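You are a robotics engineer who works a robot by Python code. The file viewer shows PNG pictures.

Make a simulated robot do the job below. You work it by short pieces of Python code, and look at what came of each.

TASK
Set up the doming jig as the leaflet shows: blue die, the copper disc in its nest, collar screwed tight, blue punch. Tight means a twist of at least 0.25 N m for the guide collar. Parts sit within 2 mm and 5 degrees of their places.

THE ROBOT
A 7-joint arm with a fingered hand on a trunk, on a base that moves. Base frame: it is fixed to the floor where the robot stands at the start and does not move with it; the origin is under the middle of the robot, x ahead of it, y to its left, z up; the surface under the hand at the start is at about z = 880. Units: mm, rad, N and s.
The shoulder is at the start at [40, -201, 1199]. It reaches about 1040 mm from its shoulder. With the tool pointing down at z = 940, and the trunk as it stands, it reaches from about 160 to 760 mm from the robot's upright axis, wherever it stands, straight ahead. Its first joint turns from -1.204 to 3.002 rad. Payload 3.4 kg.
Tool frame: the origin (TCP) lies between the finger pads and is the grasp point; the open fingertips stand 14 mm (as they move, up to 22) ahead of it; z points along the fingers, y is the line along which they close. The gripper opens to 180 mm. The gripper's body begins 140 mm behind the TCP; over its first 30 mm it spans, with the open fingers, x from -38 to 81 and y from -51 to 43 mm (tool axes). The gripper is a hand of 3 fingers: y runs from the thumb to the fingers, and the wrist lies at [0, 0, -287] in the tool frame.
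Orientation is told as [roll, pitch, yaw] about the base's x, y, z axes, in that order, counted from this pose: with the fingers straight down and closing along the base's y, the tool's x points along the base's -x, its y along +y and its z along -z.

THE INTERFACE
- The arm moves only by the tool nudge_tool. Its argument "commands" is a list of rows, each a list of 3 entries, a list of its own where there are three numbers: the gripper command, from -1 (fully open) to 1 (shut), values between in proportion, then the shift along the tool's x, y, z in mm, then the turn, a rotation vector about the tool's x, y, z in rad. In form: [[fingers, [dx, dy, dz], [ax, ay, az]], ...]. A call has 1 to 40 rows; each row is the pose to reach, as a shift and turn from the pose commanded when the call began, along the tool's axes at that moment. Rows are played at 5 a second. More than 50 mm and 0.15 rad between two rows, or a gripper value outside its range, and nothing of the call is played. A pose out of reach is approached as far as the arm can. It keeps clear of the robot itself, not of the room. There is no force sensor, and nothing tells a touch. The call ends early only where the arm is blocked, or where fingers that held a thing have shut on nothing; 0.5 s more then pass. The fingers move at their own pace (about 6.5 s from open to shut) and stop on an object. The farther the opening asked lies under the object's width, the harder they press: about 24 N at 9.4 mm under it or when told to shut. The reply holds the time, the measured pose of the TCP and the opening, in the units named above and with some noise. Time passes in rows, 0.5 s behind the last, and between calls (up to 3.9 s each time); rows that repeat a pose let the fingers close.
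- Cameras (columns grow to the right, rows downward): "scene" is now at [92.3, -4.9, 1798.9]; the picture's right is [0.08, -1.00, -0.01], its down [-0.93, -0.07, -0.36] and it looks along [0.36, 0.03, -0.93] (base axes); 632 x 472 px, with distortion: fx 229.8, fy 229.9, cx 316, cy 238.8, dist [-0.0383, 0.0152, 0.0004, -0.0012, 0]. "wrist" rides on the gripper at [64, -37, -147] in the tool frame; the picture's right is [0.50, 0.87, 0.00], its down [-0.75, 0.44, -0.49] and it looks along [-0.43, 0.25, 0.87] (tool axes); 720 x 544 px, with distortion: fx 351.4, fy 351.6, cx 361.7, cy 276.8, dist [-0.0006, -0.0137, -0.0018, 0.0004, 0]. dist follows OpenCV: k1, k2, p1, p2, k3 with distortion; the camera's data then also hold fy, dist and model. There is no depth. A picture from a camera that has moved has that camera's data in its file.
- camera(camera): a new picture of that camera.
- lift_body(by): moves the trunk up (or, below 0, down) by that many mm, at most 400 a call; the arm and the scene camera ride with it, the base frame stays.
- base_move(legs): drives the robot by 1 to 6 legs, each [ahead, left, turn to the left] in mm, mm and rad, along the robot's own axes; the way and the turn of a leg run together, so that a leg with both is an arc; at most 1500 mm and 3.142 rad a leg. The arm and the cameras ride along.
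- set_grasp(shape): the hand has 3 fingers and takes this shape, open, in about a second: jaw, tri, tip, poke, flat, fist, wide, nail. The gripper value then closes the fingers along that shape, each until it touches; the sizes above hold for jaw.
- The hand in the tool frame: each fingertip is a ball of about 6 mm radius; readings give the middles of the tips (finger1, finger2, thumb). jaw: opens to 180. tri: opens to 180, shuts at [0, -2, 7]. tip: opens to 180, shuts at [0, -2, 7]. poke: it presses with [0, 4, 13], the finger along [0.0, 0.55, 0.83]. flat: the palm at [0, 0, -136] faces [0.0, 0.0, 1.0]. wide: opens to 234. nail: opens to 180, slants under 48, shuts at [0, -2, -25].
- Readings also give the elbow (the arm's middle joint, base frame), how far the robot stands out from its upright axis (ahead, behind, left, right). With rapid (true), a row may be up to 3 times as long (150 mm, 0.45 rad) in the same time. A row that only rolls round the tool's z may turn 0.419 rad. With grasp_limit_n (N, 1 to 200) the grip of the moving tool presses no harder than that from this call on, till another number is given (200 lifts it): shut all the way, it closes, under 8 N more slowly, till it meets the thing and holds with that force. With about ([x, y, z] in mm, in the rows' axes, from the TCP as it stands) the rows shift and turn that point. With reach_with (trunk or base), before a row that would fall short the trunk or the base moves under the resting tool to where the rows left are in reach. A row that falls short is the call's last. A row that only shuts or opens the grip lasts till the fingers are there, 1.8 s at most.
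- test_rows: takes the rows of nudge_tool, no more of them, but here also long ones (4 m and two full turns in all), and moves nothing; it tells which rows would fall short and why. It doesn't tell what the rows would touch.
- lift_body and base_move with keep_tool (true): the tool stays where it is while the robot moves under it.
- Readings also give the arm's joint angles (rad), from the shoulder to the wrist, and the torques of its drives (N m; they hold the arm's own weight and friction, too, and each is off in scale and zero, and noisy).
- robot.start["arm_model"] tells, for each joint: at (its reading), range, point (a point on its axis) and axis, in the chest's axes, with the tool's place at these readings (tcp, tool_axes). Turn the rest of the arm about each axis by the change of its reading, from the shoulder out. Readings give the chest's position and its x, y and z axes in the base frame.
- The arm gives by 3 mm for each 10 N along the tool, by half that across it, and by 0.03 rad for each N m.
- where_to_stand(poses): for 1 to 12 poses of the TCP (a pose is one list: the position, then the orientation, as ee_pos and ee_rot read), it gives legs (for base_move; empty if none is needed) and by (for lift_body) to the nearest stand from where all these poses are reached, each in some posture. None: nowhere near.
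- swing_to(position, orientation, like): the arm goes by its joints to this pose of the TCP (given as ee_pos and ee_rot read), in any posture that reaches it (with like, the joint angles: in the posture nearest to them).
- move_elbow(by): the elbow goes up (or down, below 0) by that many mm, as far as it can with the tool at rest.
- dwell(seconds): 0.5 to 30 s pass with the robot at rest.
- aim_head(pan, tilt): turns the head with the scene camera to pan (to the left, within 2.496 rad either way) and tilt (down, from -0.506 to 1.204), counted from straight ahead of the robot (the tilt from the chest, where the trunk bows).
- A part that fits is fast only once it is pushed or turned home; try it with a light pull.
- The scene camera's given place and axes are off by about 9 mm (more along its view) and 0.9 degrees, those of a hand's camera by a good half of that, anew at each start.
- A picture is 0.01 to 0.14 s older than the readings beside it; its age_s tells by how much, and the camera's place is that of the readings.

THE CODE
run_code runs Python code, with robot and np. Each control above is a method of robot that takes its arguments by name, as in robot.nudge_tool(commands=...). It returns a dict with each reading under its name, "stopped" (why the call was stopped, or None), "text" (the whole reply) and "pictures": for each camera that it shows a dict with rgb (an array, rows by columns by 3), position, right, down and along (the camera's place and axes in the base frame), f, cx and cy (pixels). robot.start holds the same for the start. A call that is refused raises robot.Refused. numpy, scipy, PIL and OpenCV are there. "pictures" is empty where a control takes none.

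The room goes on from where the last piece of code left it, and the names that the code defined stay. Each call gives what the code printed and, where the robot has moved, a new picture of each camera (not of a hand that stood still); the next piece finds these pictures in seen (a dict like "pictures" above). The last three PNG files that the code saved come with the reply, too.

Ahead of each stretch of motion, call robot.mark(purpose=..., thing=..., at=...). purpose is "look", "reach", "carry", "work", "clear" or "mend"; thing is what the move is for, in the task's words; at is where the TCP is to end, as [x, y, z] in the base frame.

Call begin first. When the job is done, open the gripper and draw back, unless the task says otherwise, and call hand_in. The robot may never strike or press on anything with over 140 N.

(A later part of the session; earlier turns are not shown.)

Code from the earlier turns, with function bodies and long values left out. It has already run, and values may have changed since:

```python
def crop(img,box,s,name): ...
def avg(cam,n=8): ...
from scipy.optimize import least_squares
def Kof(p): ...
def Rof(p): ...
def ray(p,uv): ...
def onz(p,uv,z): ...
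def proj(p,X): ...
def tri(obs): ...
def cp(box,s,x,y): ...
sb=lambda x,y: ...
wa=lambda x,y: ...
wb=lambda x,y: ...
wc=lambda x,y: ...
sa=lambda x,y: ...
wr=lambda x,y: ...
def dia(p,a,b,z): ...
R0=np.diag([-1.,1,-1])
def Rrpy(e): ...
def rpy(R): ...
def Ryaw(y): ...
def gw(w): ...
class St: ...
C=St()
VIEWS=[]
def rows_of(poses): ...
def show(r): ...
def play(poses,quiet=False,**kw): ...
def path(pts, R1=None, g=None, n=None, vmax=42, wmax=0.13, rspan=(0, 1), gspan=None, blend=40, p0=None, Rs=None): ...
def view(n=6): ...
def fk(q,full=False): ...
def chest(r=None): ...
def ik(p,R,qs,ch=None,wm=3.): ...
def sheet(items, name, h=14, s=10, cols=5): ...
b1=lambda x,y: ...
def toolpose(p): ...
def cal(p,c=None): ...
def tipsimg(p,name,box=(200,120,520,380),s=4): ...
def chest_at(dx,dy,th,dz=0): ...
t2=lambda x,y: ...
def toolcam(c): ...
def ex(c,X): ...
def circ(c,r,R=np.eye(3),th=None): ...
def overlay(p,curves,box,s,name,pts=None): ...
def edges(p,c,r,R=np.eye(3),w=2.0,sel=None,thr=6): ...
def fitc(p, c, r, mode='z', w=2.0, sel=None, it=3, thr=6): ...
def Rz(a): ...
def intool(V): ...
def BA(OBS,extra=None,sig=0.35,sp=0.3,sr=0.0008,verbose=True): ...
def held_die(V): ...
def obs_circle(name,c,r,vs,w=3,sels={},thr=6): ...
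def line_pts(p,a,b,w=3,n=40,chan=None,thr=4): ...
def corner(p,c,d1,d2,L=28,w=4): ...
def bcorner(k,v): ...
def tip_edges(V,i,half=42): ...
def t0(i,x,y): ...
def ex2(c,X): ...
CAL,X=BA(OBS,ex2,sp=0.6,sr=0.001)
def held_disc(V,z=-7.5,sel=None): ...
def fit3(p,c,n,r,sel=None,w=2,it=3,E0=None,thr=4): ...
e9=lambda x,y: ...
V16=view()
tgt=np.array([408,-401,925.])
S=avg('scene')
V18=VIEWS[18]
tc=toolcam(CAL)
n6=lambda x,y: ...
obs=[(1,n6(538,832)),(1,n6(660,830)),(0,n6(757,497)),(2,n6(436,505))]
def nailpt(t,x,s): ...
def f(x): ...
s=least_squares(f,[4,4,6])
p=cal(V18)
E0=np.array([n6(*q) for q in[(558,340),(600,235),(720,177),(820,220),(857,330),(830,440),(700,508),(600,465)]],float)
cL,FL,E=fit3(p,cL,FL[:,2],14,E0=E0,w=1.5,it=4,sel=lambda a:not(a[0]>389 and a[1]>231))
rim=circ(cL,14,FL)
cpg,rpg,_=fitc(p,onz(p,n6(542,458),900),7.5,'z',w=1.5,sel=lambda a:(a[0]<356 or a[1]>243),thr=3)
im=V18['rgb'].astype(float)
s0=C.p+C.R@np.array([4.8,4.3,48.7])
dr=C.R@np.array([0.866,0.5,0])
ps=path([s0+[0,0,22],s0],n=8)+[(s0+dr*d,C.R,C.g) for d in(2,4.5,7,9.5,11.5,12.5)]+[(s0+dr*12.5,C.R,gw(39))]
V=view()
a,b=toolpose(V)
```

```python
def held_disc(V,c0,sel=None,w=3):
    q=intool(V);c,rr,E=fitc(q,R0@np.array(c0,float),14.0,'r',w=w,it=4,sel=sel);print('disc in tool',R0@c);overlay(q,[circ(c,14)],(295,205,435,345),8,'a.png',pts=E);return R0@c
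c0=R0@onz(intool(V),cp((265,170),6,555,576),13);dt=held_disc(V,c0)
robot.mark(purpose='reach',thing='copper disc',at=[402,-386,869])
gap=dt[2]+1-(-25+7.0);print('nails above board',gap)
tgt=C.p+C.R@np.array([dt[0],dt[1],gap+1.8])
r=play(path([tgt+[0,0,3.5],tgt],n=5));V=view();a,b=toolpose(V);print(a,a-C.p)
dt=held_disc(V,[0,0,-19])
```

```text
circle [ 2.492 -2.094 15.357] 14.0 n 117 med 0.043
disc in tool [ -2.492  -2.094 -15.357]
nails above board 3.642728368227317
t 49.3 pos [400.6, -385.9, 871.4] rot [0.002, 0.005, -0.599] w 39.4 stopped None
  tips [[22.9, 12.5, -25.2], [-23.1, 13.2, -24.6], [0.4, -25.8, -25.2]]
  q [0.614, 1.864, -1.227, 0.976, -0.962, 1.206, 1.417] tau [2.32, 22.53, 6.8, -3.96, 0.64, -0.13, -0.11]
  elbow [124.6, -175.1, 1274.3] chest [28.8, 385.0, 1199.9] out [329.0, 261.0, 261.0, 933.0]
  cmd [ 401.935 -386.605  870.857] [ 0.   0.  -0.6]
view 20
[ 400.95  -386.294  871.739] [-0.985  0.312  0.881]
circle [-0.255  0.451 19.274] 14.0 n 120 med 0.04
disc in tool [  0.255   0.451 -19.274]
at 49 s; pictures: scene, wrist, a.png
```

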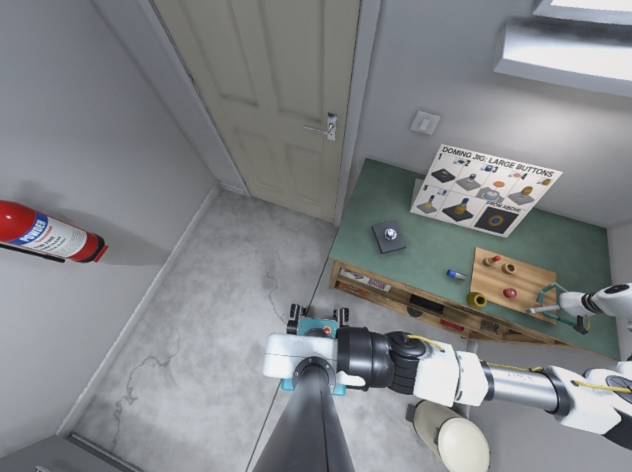

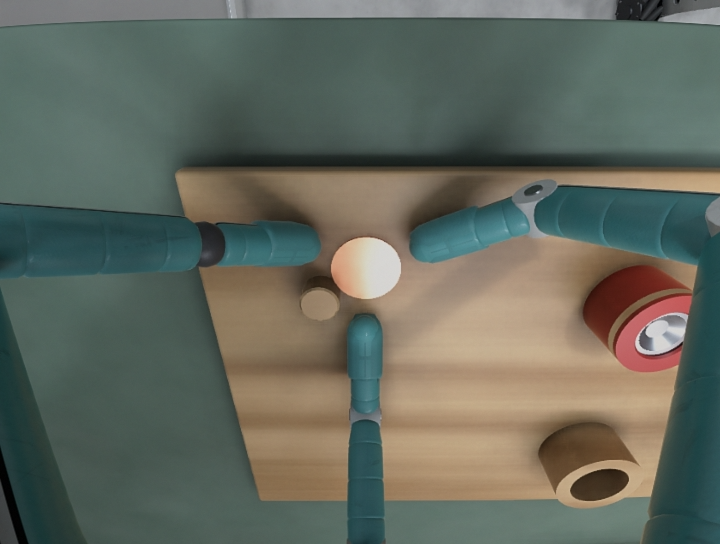

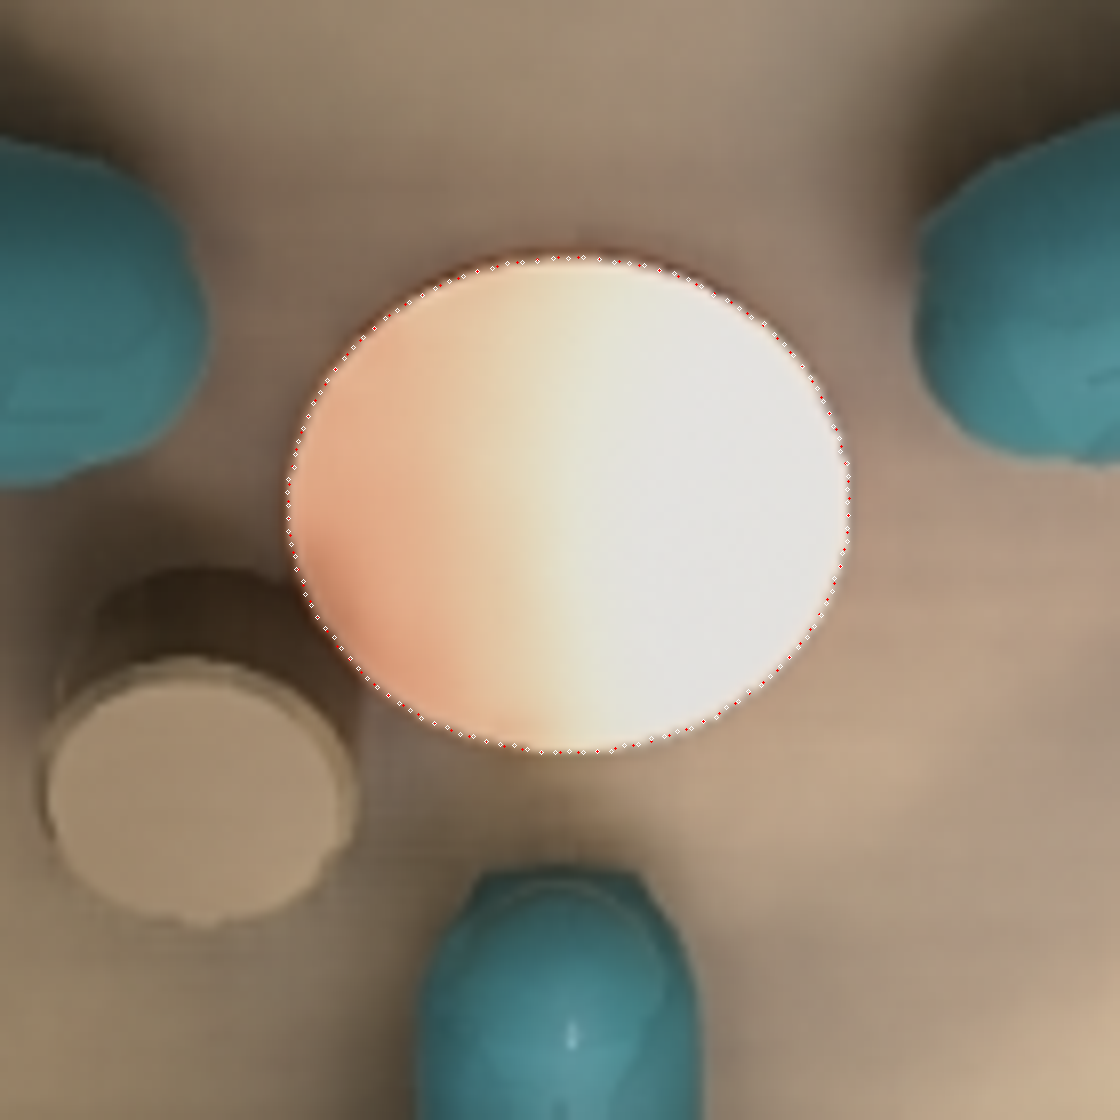

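```python
tgt=C.p+[0,0,-1.5]
r=play([(tgt,C.R,C.g),(tgt,C.R,1.0),(tgt,C.R,1.0)],grasp_limit_n=5);V=view();a,b=toolpose(V);print(a,a-C.p)
dt=held_disc(V,[0,0,-20])
```

```text
t 51.1 pos [400.8, -385.6, 870.5] rot [0.001, 0.003, -0.599] w 21.0 stopped None
  tips [[15.7, 8.9, -25.2], [-14.9, 8.1, -24.8], [0.5, -15.7, -25.1]]
  q [0.614, 1.862, -1.23, 0.977, -0.962, 1.201, 1.417] tau [3.11, 20.92, 5.98, -2.4, 0.41, -0.02, -0.11]
  elbow [123.6, -176.1, 1273.2] chest [27.7, 385.9, 1200.1] out [324.0, 261.0, 261.0, 933.0]
  cmd [ 401.935 -386.605  869.357] [ 0.   0.  -0.6]
view 21
[ 400.839 -386.     872.786] [-1.096  0.606  3.429]
circle [-0.428 -0.283 20.292] 14.0 n 78 med 0.042
disc in tool [  0.428  -0.283 -20.292]
at 51 s; pictures: scene, wrist, a.png
```

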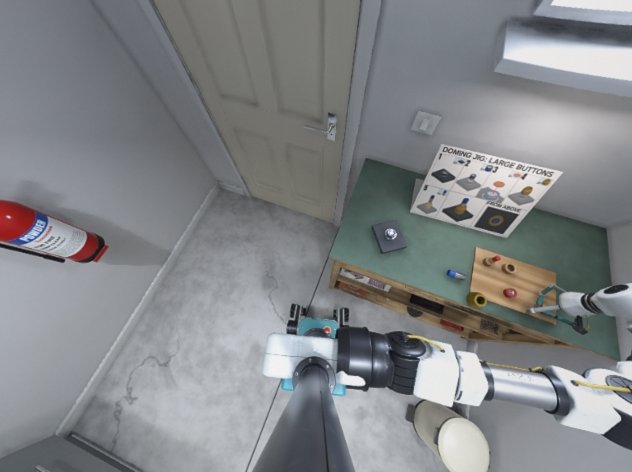

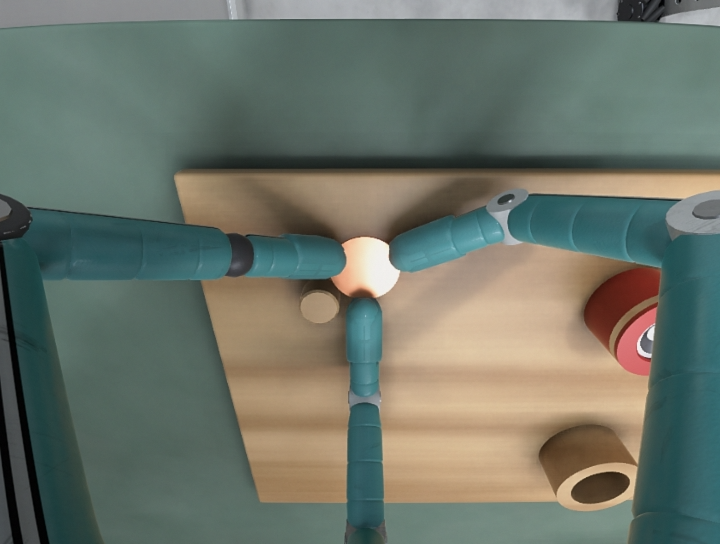

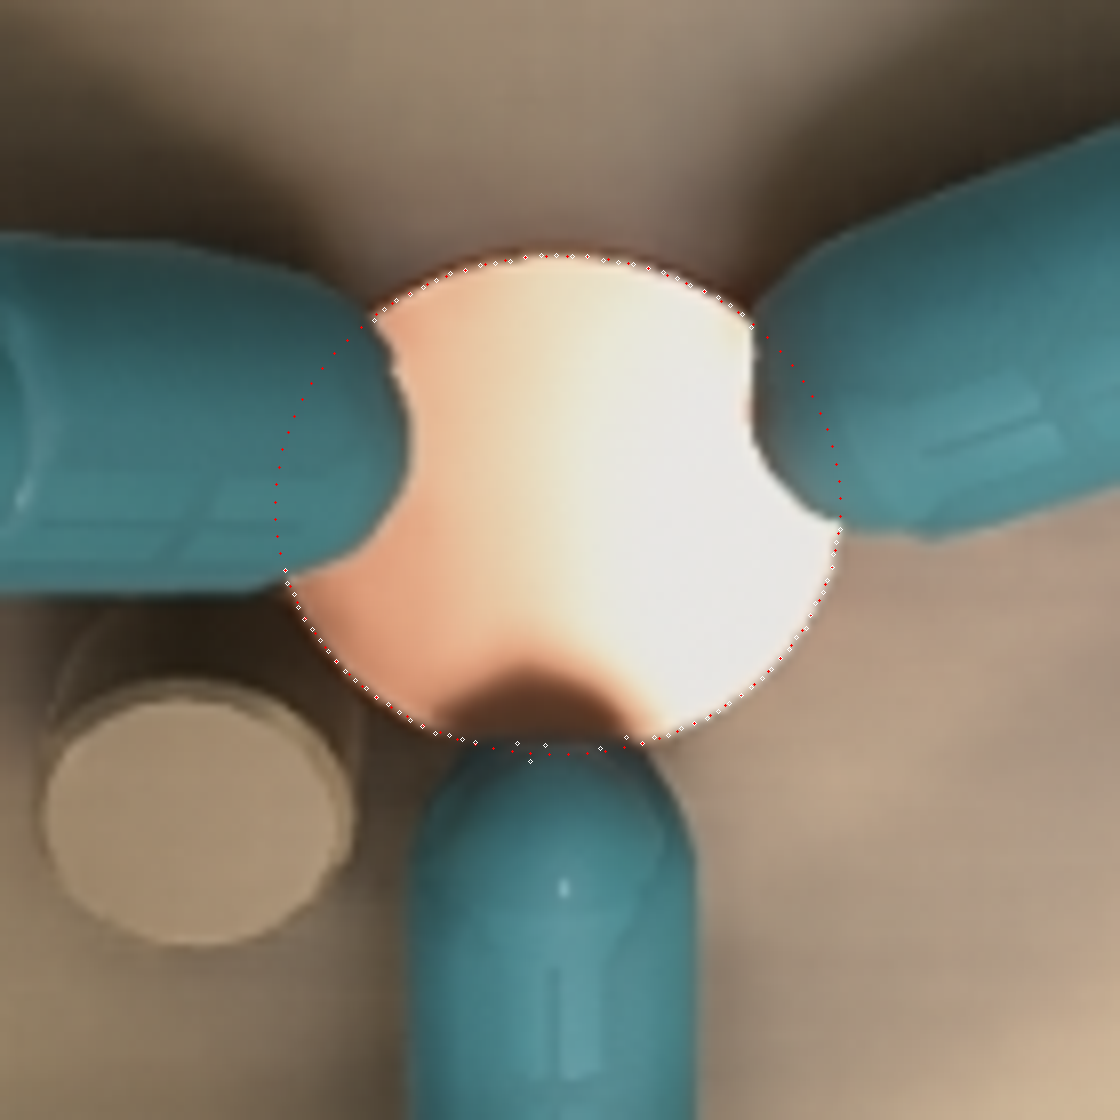

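```python
robot.mark(purpose='carry',thing='copper disc',at=[536,216,921])
s=C.p.copy()
r=play([(s+[0,0,d],C.R,C.g) for d in(3,9,17,25,30)]);V=view();a,b=toolpose(V);print(a,a-C.p)
dt=held_disc(V,[0,0,-20])
```

```text
t 52.7 pos [400.2, -385.0, 897.7] rot [0.001, 0.005, -0.599] w 20.5 stopped None
  tips [[15.3, 8.1, -23.5], [-14.9, 8.1, -24.8], [-0.3, -14.9, -24.4]]
  q [0.604, 1.899, -1.182, 0.99, -0.972, 1.246, 1.424] tau [1.71, 24.2, 7.02, -3.61, 0.55, 0.1, -0.02]
  elbow [117.0, -171.7, 1287.4] chest [28.0, 384.9, 1199.2] out [324.0, 261.0, 261.0, 931.0]
  cmd [ 401.935 -386.605  899.357] [ 0.   0.  -0.6]
view 22
[ 399.711 -384.797  897.873] [-2.224  1.808 -1.485]
circle [-0.603 -0.637 20.494] 14.0 n 83 med 0.047
disc in tool [  0.603  -0.637 -20.494]
at 53 s; pictures: scene, wrist, a.png
```

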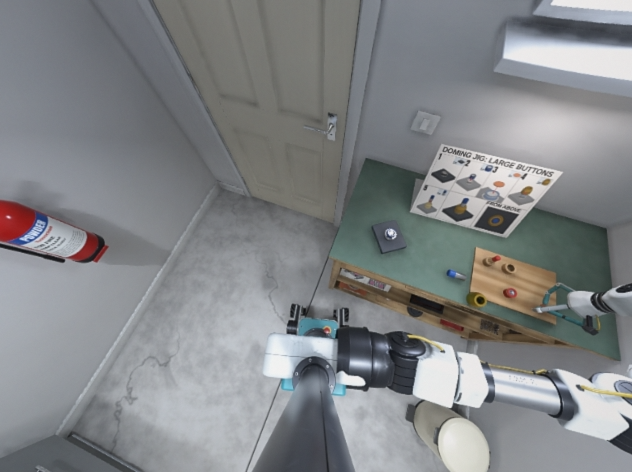

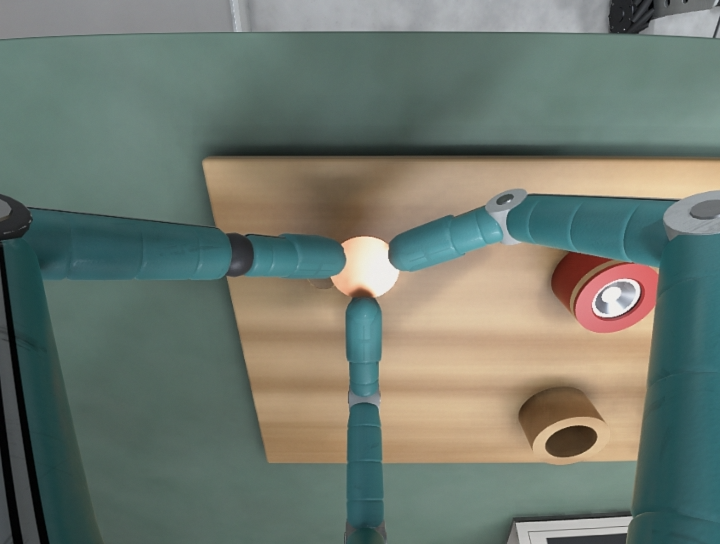

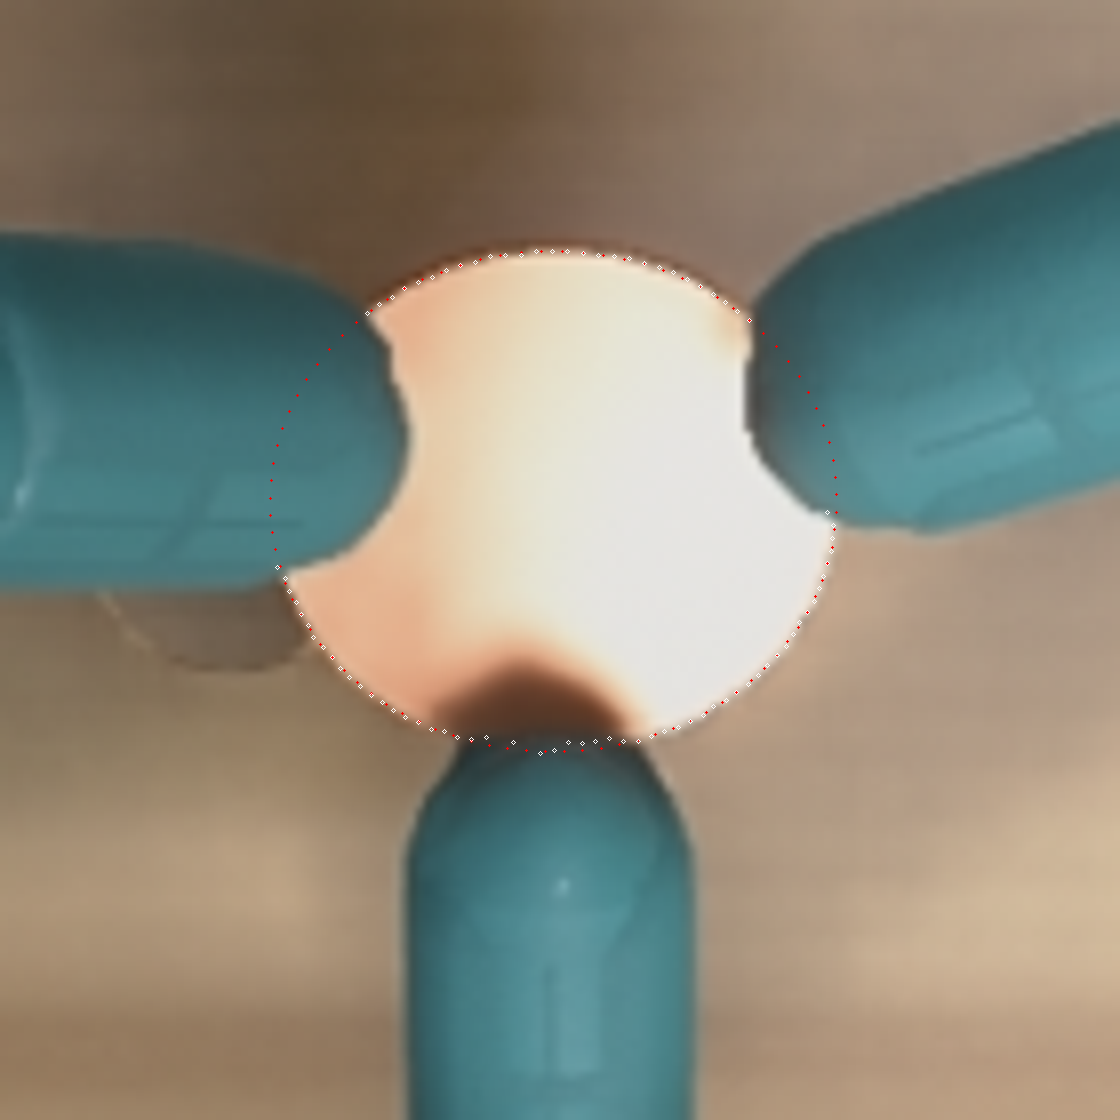

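```python
ps=path([[410,-360,972],[537.5,215.5,974]],Ryaw(1.196),vmax=38,blend=60)
print(len(ps),robot.test_rows(commands=rows_of(ps))['text'])
r=play(ps);V=view();a,b=toolpose(V);print(a,rpy(b),a-C.p)
dt=held_disc(V,[0,0,-20])
crop(V['rgb'],(300,155,430,305),7,'b.png')
```

```text
28 every row is in reach
fingertips at the last pose, as now bent (base frame): [[524.0, 206.0, 997.0], [535.0, 233.0, 998.0], [551.0, 211.0, 998.0]]
t 59.0 pos [536.9, 217.2, 973.2] rot [0.0, -0.001, 1.19] w 20.5 stopped None
  tips [[15.0, 8.7, -23.9], [-14.9, 8.1, -24.8], [0.1, -14.2, -25.7]]
  q [-0.606, 2.283, 0.504, 1.84, -1.098, 1.175, 1.157] tau [16.75, 8.96, 8.82, -2.35, 0.57, -0.06, -0.06]
  elbow [321.6, -36.6, 1386.4] chest [30.7, 389.3, 1199.3] out [580.0, 261.0, 262.0, 576.0]
  cmd [537.5 215.5 974. ] [0.    0.    1.196]
view 23
[536.837 216.801 973.548] [ 0.    -0.002  1.192] [-0.663  1.301 -0.452]
circle [-1.259 -0.94  21.579] 14.0 n 82 med 0.081
disc in tool [  1.259  -0.94  -21.579]
at 59 s; pictures: scene, wrist, a.png, b.png
```

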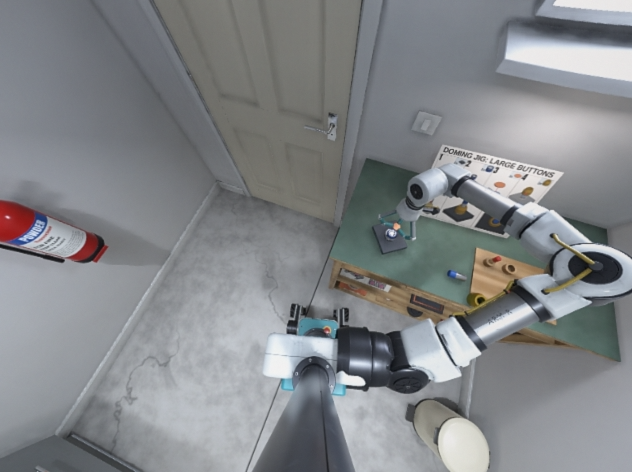

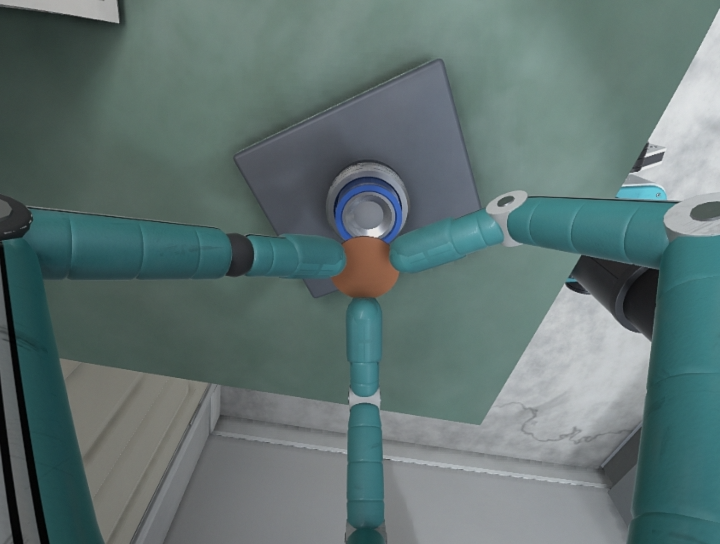

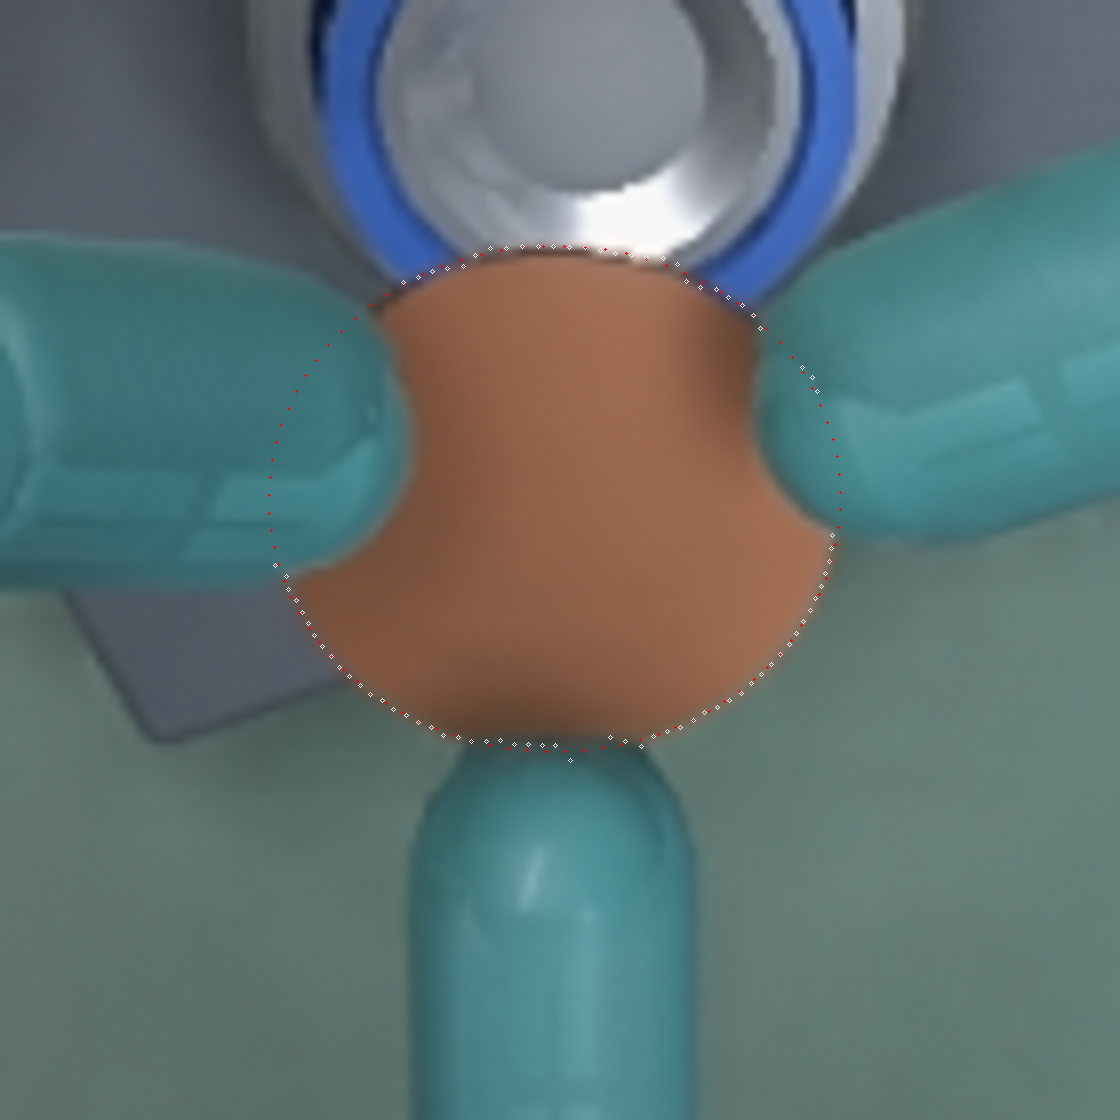

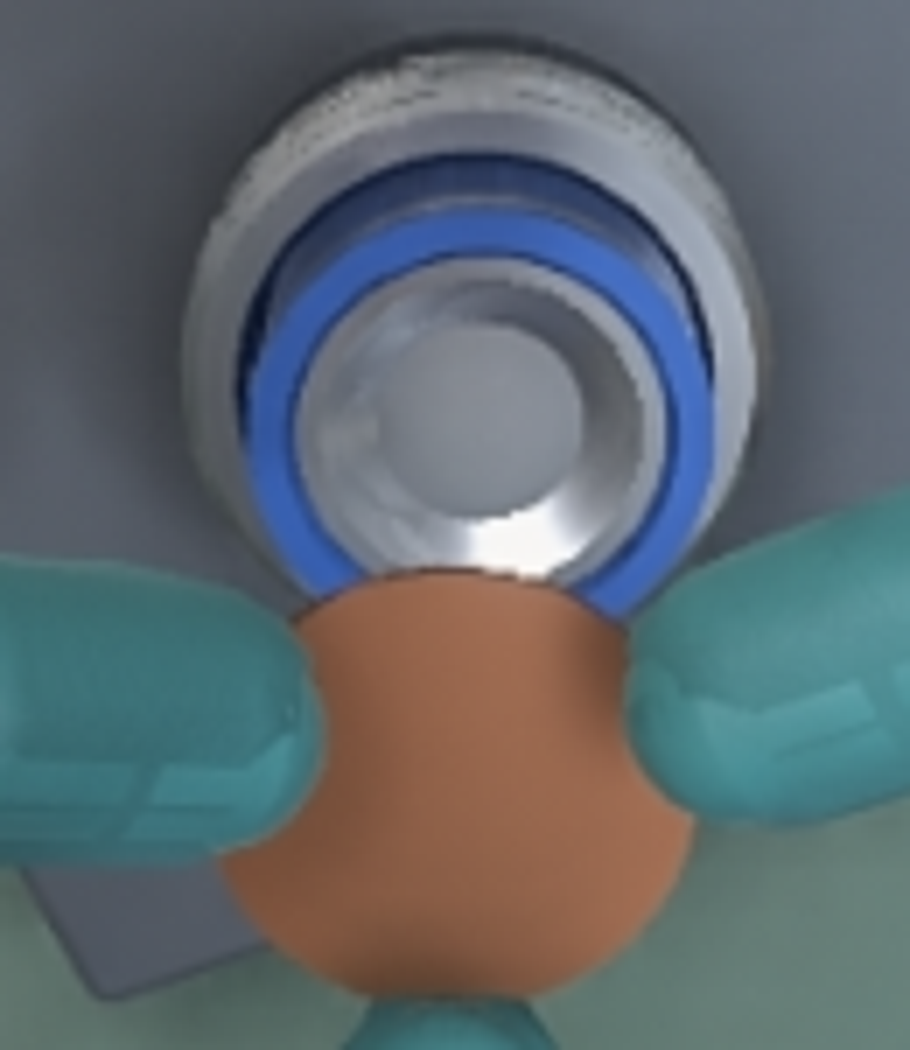

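```python
V23=VIEWS[23];p=cal(V23);a,b=toolpose(V23)
c0=onz(p,cp((300,155),7,481,430),935.5)
ct,rt,E=fitc(p,c0,18.1,'z',w=1.5,sel=lambda a:a[1]<236)
cbo,rb,E2=fitc(p,np.r_[ct[:2],922],19.6,'z',w=1.0,sel=lambda a:a[1]<208,thr=3)
ctt,_,_=fitc(p,np.r_[cbo[:2],935],18.0,'xy',w=1.5,sel=lambda a:a[1]<236)
cn,rn,E3=fitc(p,np.r_[ct[:2],934],14.5,'z',w=0.8,sel=lambda a:a[1]<234)
overlay(p,[circ(ct,rt),circ(cbo,rb),circ(cn,rn)],(315,155,420,255),10,'b.png')
DT=np.array([0.5,-0.45,-20.3]);dw=a+b@DT;print('disc',dw,'nest',ct)
tgt=C.p+(np.r_[ct[:2],935.5+6.5]-dw);print(tgt)
r=play(path([tgt],n=7));V=view();a,b=toolpose(V);print(a,rpy(b),a-C.p)
dt=held_disc(V,DT)
```

```text
circle [534.666 214.936 935.5  ] 18.29 n 63 med 0.114
circle [534.801 216.473 922.   ] 19.68 n 57 med 0.035
circle [534.801 216.473 933.928] 18.0 n 75 med 0.171
circle [534.65  215.499 934.   ] 14.49 n 69 med 0.081
disc [537.058 216.127 993.846] nest [534.666 214.936 935.5  ]
[535.108 214.309 922.154]
t 60.8 pos [534.7, 215.8, 921.0] rot [0.0, -0.001, 1.19] w 20.4 stopped None
  tips [[14.6, 8.6, -25.2], [-15.0, 8.9, -25.8], [0.7, -15.8, -24.7]]
  q [-0.684, 2.29, 0.468, 1.861, -1.155, 1.065, 1.185] tau [17.2, 8.7, 8.15, -1.44, 0.5, -0.12, 0.04]
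  elbow [334.5, -32.3, 1374.7] chest [30.7, 389.3, 1199.3] out [580.0, 261.0, 262.0, 574.0]
  cmd [535.108 214.309 922.154] [0.    0.    1.196]
view 24
[533.682 214.587 922.051] [ 0.002 -0.005  1.194] [-1.426  0.278 -0.103]
circle [-0.26  -0.632 20.035] 14.0 n 80 med 0.078
disc in tool [  0.26   -0.632 -20.035]
at 61 s; pictures: scene, wrist, b.png, a.png
```

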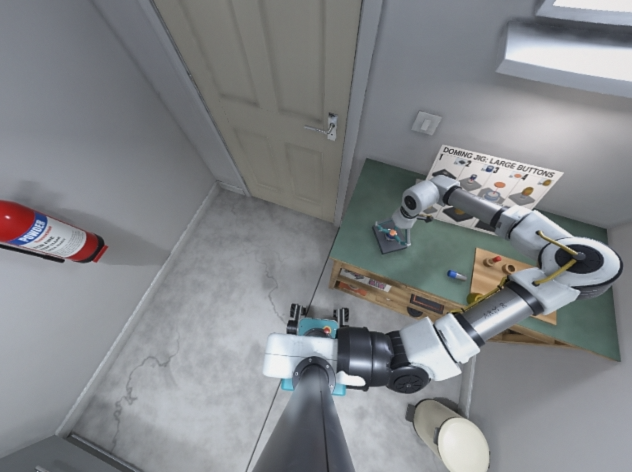

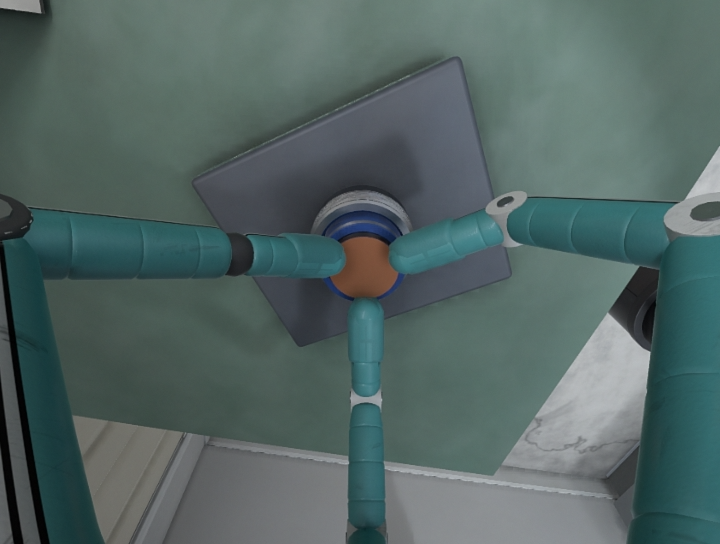

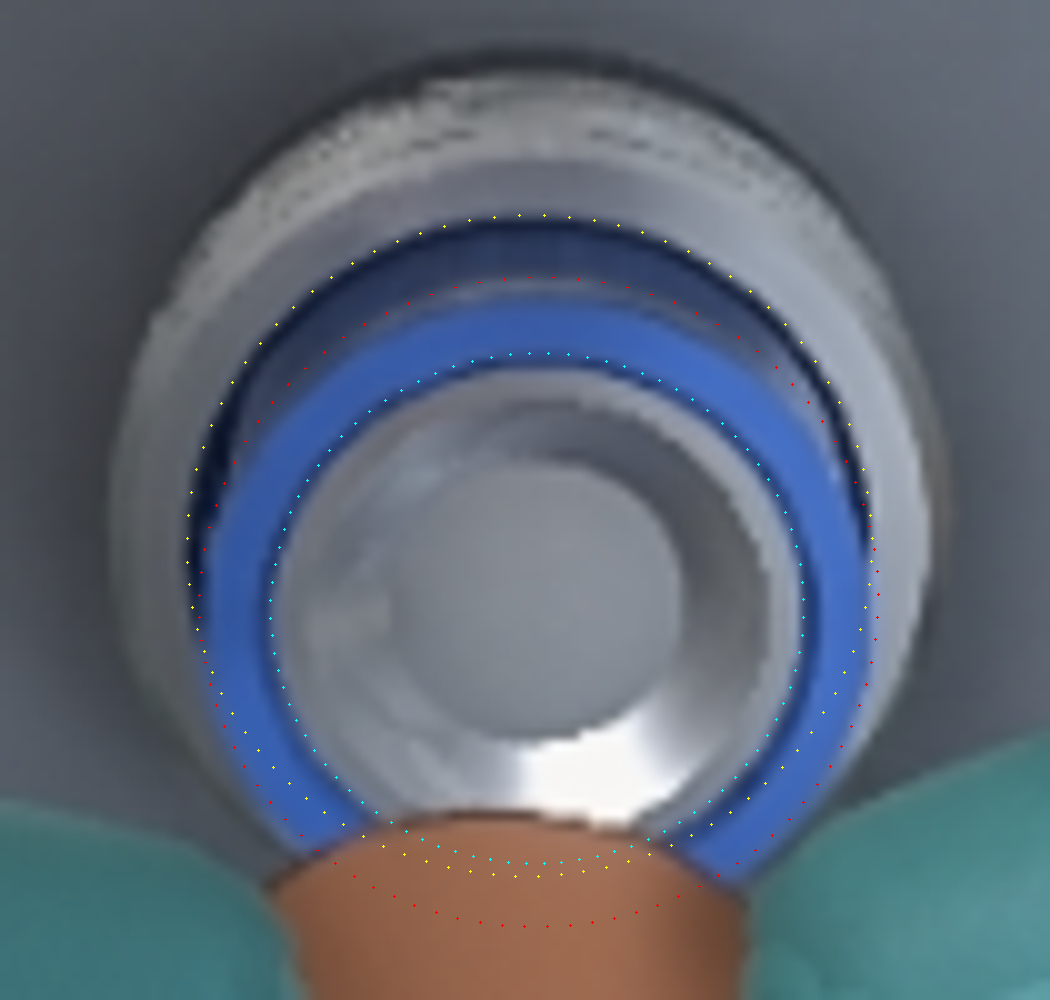

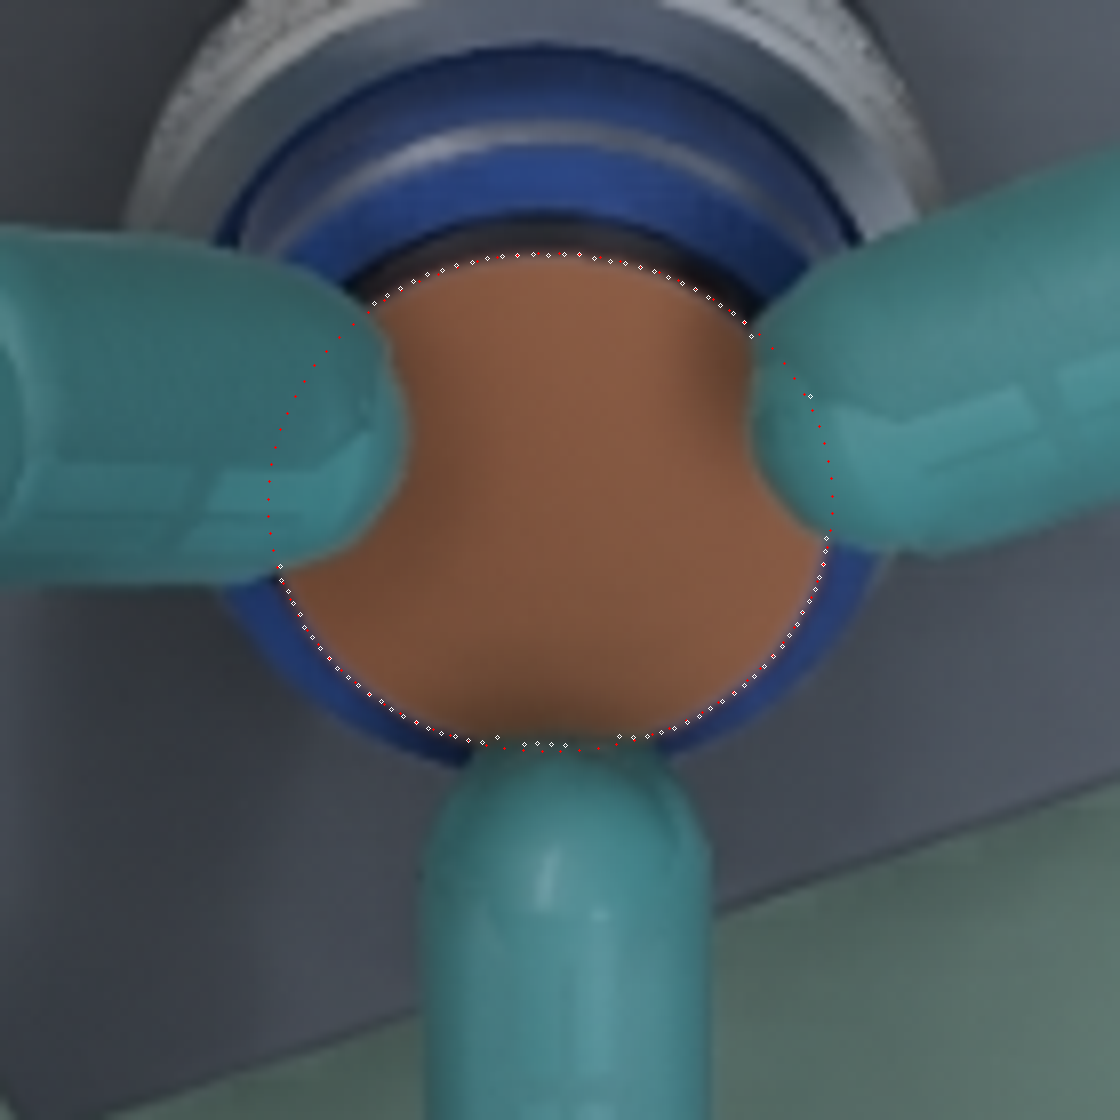

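```python
V24=VIEWS[24];q=intool(V24);a8=lambda x,y:cp((295,205),8,x,y)
def fitpts(q,E,c,r,mode='r'):
    rs=[ray(q,e) for e in E];o=rs[0][0];D=np.array([d for _,d in rs])
    def f(x):
        cc=x if mode=='r' else np.r_[x,c[2]];Q=o+D*((cc[2]-o[2])/D[:,2])[:,None];return np.linalg.norm(Q[:,:2]-cc[:2],axis=1)-r
    s=least_squares(f,np.array(c,float) if mode=='r' else np.array(c[:2],float));return s.x if mode=='r' else np.r_[s.x,c[2]]
c0=fitpts(q,[a8(218,596),a8(320,712),a8(440,765),a8(680,755),a8(790,700),a8(885,580),a8(550,143),a8(400,178),a8(700,178)],[0,0,13],18.1);print(c0)
cD,_,E=fitc(q,c0,18.1,'r',w=1.0,sel=lambda a:(a[1]<232) or (a[1]>280 and abs(a[0]-365)>14),thr=3)
cB,_,E2=fitc(q,cD-[0,0,13.5],19.65,'xy',w=2.5,sel=lambda a:a[1]<232)
cN,rN,E3=fitc(q,cD,15.1,'zr',w=1.2,sel=lambda a:a[1]<241)
overlay(q,[circ(cD,18.1),circ(cB,19.65),circ(cN,15.1)],(295,195,435,335),8,'a.png',pts=np.r_[E,E2,E3])
print('die',R0@cD,'disc',dt)
```

```text
[-0.246 -0.778 16.819]
circle [ 0.238 -0.654 15.487] 18.1 n 54 med 0.047
circle [ 0.238 -0.654  5.431] 19.65 n 38 med 0.128
circle [ 0.582 -0.552 15.487] 15.1 n 29 med 0.041
die [ -0.238  -0.654 -15.487] disc [  0.26   -0.632 -20.035]
at 61 s; pictures: a.png
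```

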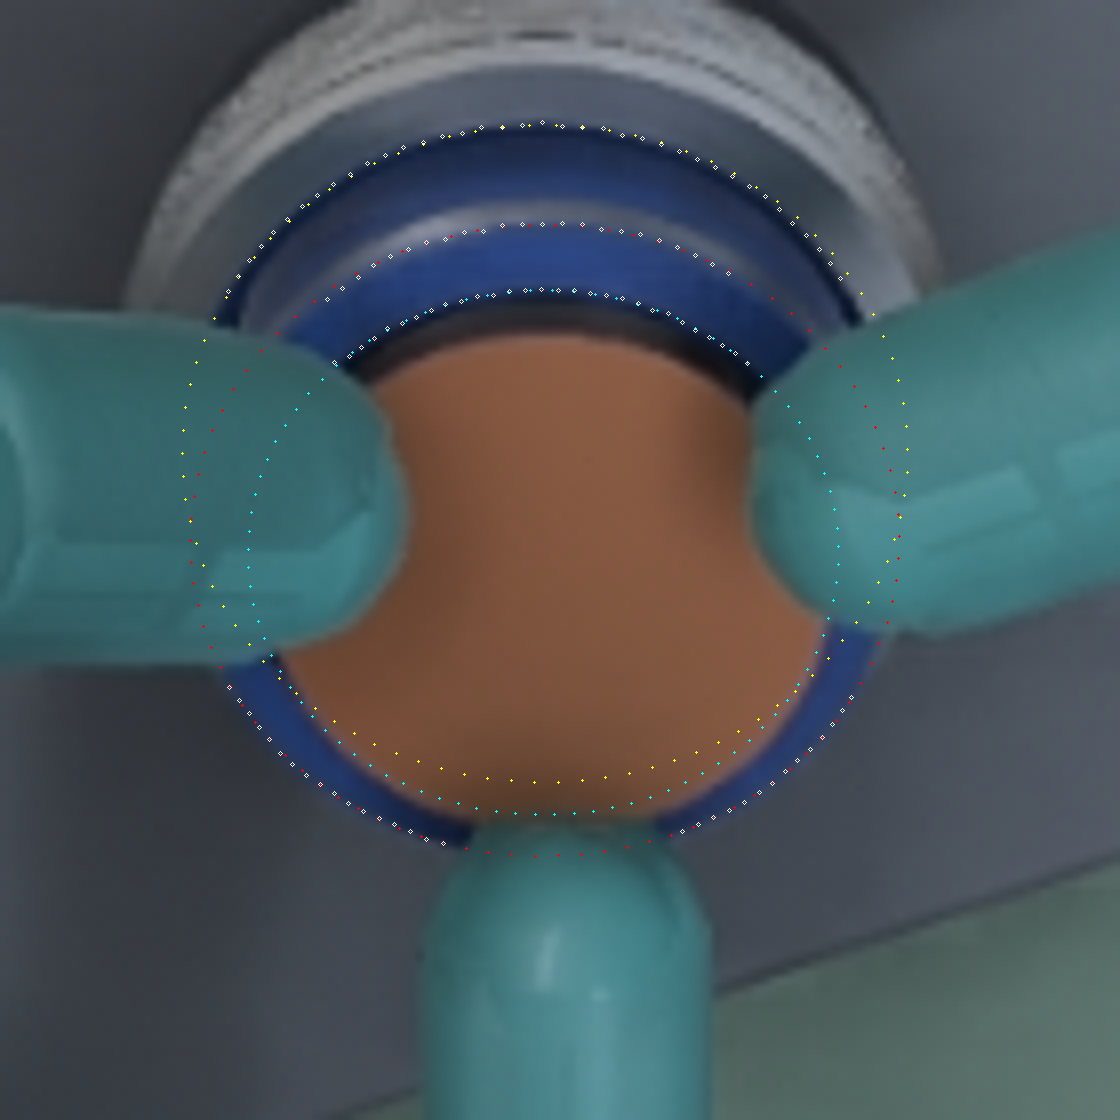

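```python
cB,_,E2=fitc(q,R0@np.array([-2.3,0.6,-0.5]),19.65,'zr',w=2.5,sel=lambda a:a[1]<232)
cB2,_,_=fitc(q,cB,23,'zr',w=1.2,sel=lambda a:a[1]<228)
for h in(12,13,14):
    print(h);fitc(q,cB+[0,0,h],18.0,'zr',w=2,sel=lambda a:(a[1]>280 and abs(a[0]-365)>14),thr=3)
# die alone on the bench (view 2) and in the boss (views 10, 23): far half of the outer rim, and the nest's edge
for v,z in((2,904),(10,934),(23,934)):
    print('view',v);p=cal(VIEWS[v]);c0={2:X['die'],10:np.array([535.8,217,0]),23:np.array([534.7,216,0])}[v].copy();c0[2]=z;u=proj(p,c0)[0]
    c1_,r1_,_=fitc(p,c0,18,'z',w=2,sel=lambda a:a[1]>u[1]-3 and (v!=23 or a[1]<238))
    fitc(p,c1_,15.1,'zr',w=1,sel=lambda a:a[1]<u[1]-12)
    fitc(p,c1_-[0,0,1.5],14.3,'z',w=1,sel=lambda a:a[1]>u[1]-3 and (v!=23 or a[1]<234))
    if v!=2: fitc(p,np.r_[c1_[:2],922],19.65,'zr',w=1.2,sel=lambda a:a[1]<u[1]-10)
```

```text
circle [ 1.779 -0.154  0.5  ] 19.65 n 40 med 0.043
circle [ 1.952 -0.053  0.5  ] 23 n 38 med 0.042
12
circle [ 2.218  0.472 12.5  ] 18.0 n 32 med 0.075
13
circle [ 1.605  0.113 13.5  ] 18.0 n 32 med 0.051
14
circle [ 0.991 -0.253 14.5  ] 18.0 n 32 med 0.054
view 2
circle [ 619.92  -319.882  904.   ] 18.05 n 63 med 0.058
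circle [ 620.015 -319.334  904.   ] 15.1 n 43 med 0.152
circle [ 619.948 -320.     902.5  ] 14.45 n 61 med 0.057
view 10
circle [535.266 217.452 934.   ] 18.2 n 63 med 0.144
circle [535.338 217.7   934.   ] 15.1 n 38 med 0.063
circle [535.377 216.847 932.5  ] 14.57 n 64 med 0.063
circle [535.658 217.022 922.   ] 19.65 n 54 med 0.054
view 23
circle [534.322 217.187 934.   ] 18.13 n 28 med 0.081
circle [534.335 217.039 934.   ] 15.1 n 39 med 0.099
circle [534.494 216.272 932.5  ] 14.54 n 34 med 0.061
circle [534.8   216.439 922.   ] 19.65 n 56 med 0.053
at 61 s; pictures: none, as the robot has not moved
```

```python
tgt=C.p+C.R@np.array([-2.0,0.6,4.2])
r=play([(tgt+[0,0,2.5],C.R,C.g),(tgt+[0,0,0.8],C.R,C.g),(tgt,C.R,C.g)]);V=view();a,b=toolpose(V);print(a,rpy(b),a-C.p)
dt=held_disc(V,DT);q=intool(V)
zt=np.mean([a[2],r['ee_pos'][2],C.p[2]-0.6]);print('tcp z',zt)
cB,_,E2=fitc(q,[-0.3,-0.6,922-zt],19.65,'zr',w=2.5,sel=lambda a:a[1]<232)
cD,_,E=fitc(q,cB+[0,0,13],18.0,'zr',w=2,sel=lambda a:(a[1]>280 and abs(a[0]-365)>14),thr=3)
cN,rN,E3=fitc(q,cD,15.1,'zr',w=1.2,sel=lambda a:a[1]<241)
overlay(q,[circ(cD,18.),circ(cB,19.65),circ(cN,15.1)],(295,195,435,335),8,'a.png',pts=np.r_[E,E2,E3])
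```

```text
t 61.7 pos [534.2, 217.9, 917.1] rot [0.0, -0.001, 1.19] w 21.1 stopped None
  tips [[14.6, 8.6, -25.2], [-15.0, 8.9, -25.8], [0.7, -15.8, -24.7]]
  q [-0.696, 2.299, 0.469, 1.859, -1.157, 1.054, 1.192] tau [15.82, 9.27, 7.6, -1.43, 0.66, -0.14, -0.04]
  elbow [342.4, -32.6, 1372.3] chest [30.4, 389.4, 1199.3] out [581.0, 261.0, 262.0, 572.0]
  cmd [535.282 216.39  917.954] [0.    0.    1.196]
view 25
[535.249 217.808 918.35 ] [ 0.    -0.004  1.194] [-0.033  1.418  0.396]
circle [-0.389 -0.742 20.323] 14.0 n 76 med 0.108
disc in tool [  0.389  -0.742 -20.323]
tcp z 917.601058536689
circle [-0.298 -0.991  4.399] 19.65 n 41 med 0.039
circle [-0.345 -0.631 17.399] 18.0 n 32 med 0.048
circle [-0.598 -0.265 17.399] 15.1 n 26 med 0.12
at 62 s; pictures: scene, wrist, a.png
```

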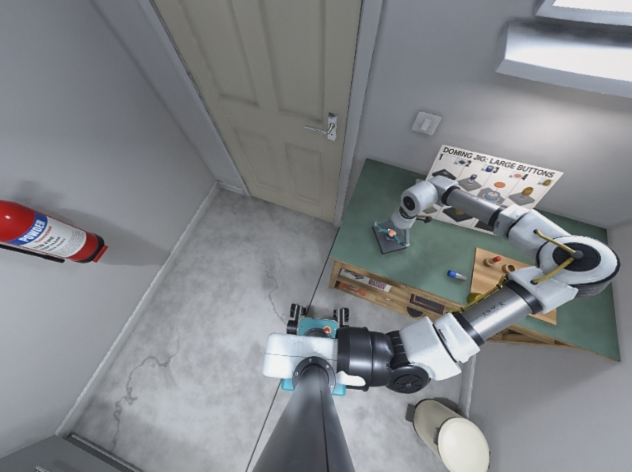

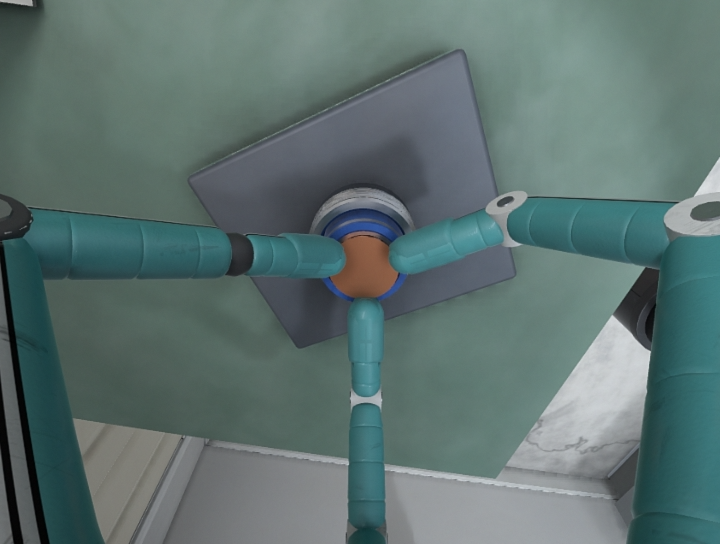

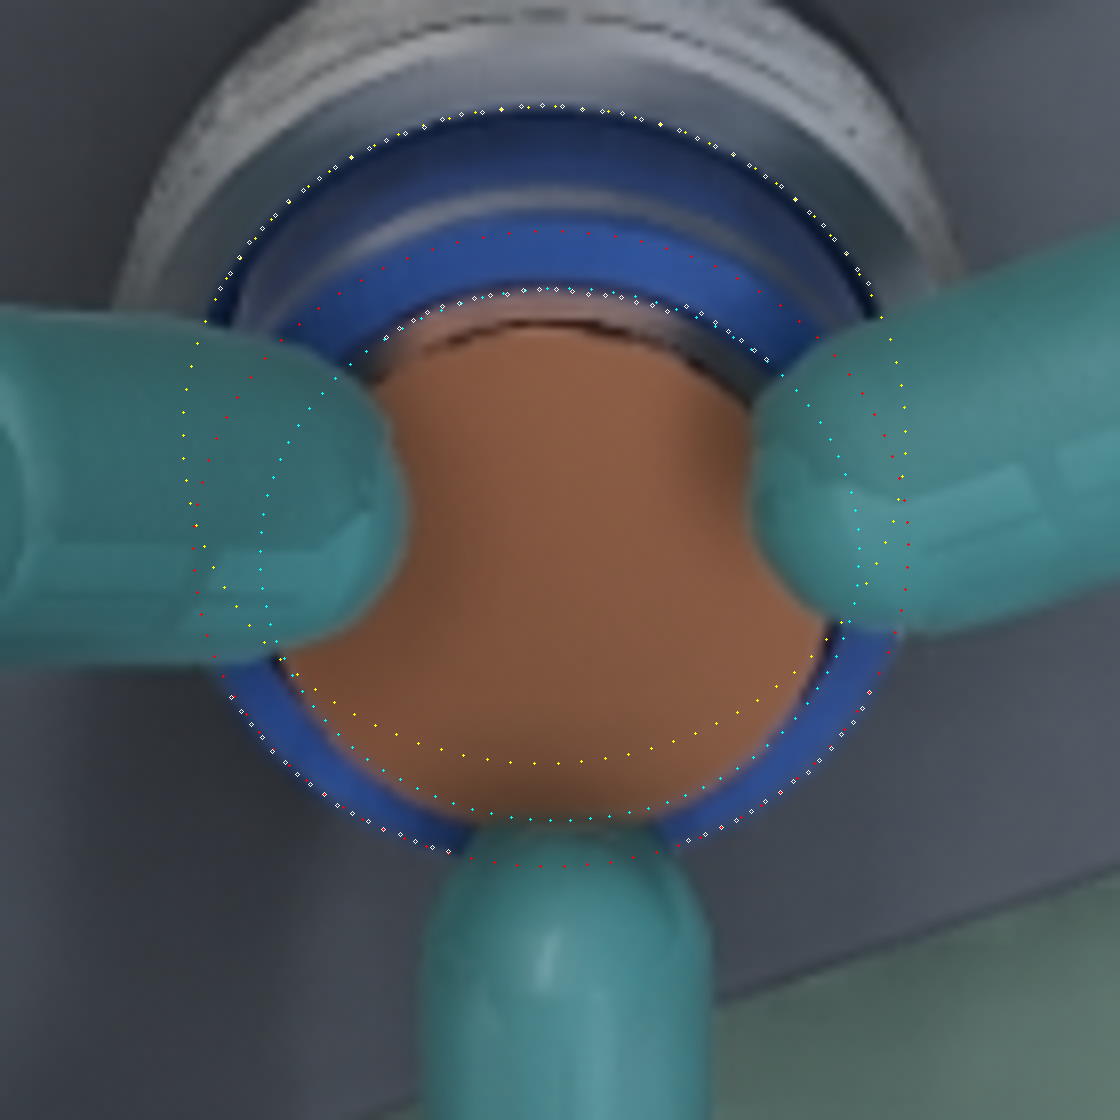

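```python
tgt=C.p+[0,0,-1.0]
r=play([(tgt,C.R,C.g)],quiet=True) if False else None
robot.mark(purpose='clear',thing='copper disc',at=list(map(float,tgt)))
r=play([(tgt,C.R,C.g),(tgt,C.R,C.g),(tgt,C.R,gw(34))]);V=view();a,b=toolpose(V);print(a,rpy(b),a-C.p)
dt=held_disc(V,[0.3,-0.6,-17.5],w=1.5);crop(V['rgb'],(295,195,435,335),8,'b.png')
```

```text
t 63.6 pos [532.8, 217.8, 916.0] rot [0.0, -0.001, 1.19] w 34.5 stopped None
  tips [[20.1, 11.9, -24.1], [-20.4, 12.0, -24.9], [-0.7, -24.0, -23.9]]
  q [-0.698, 2.299, 0.468, 1.861, -1.157, 1.051, 1.194] tau [17.42, 8.54, 8.63, -1.38, 0.75, 0.18, -0.09]
  elbow [342.6, -32.1, 1372.5] chest [30.7, 389.4, 1199.3] out [581.0, 261.0, 262.0, 572.0]
  cmd [535.282 216.39  916.954] [0.    0.    1.196]
view 26
[533.882 218.116 916.766] [ 0.001 -0.002  1.192] [-1.4    1.726 -0.188]
circle [-1.437 -2.209 22.683] 14.0 n 78 med 0.18
disc in tool [  1.437  -2.209 -22.683]
at 64 s; pictures: scene, wrist, a.png, b.png
```

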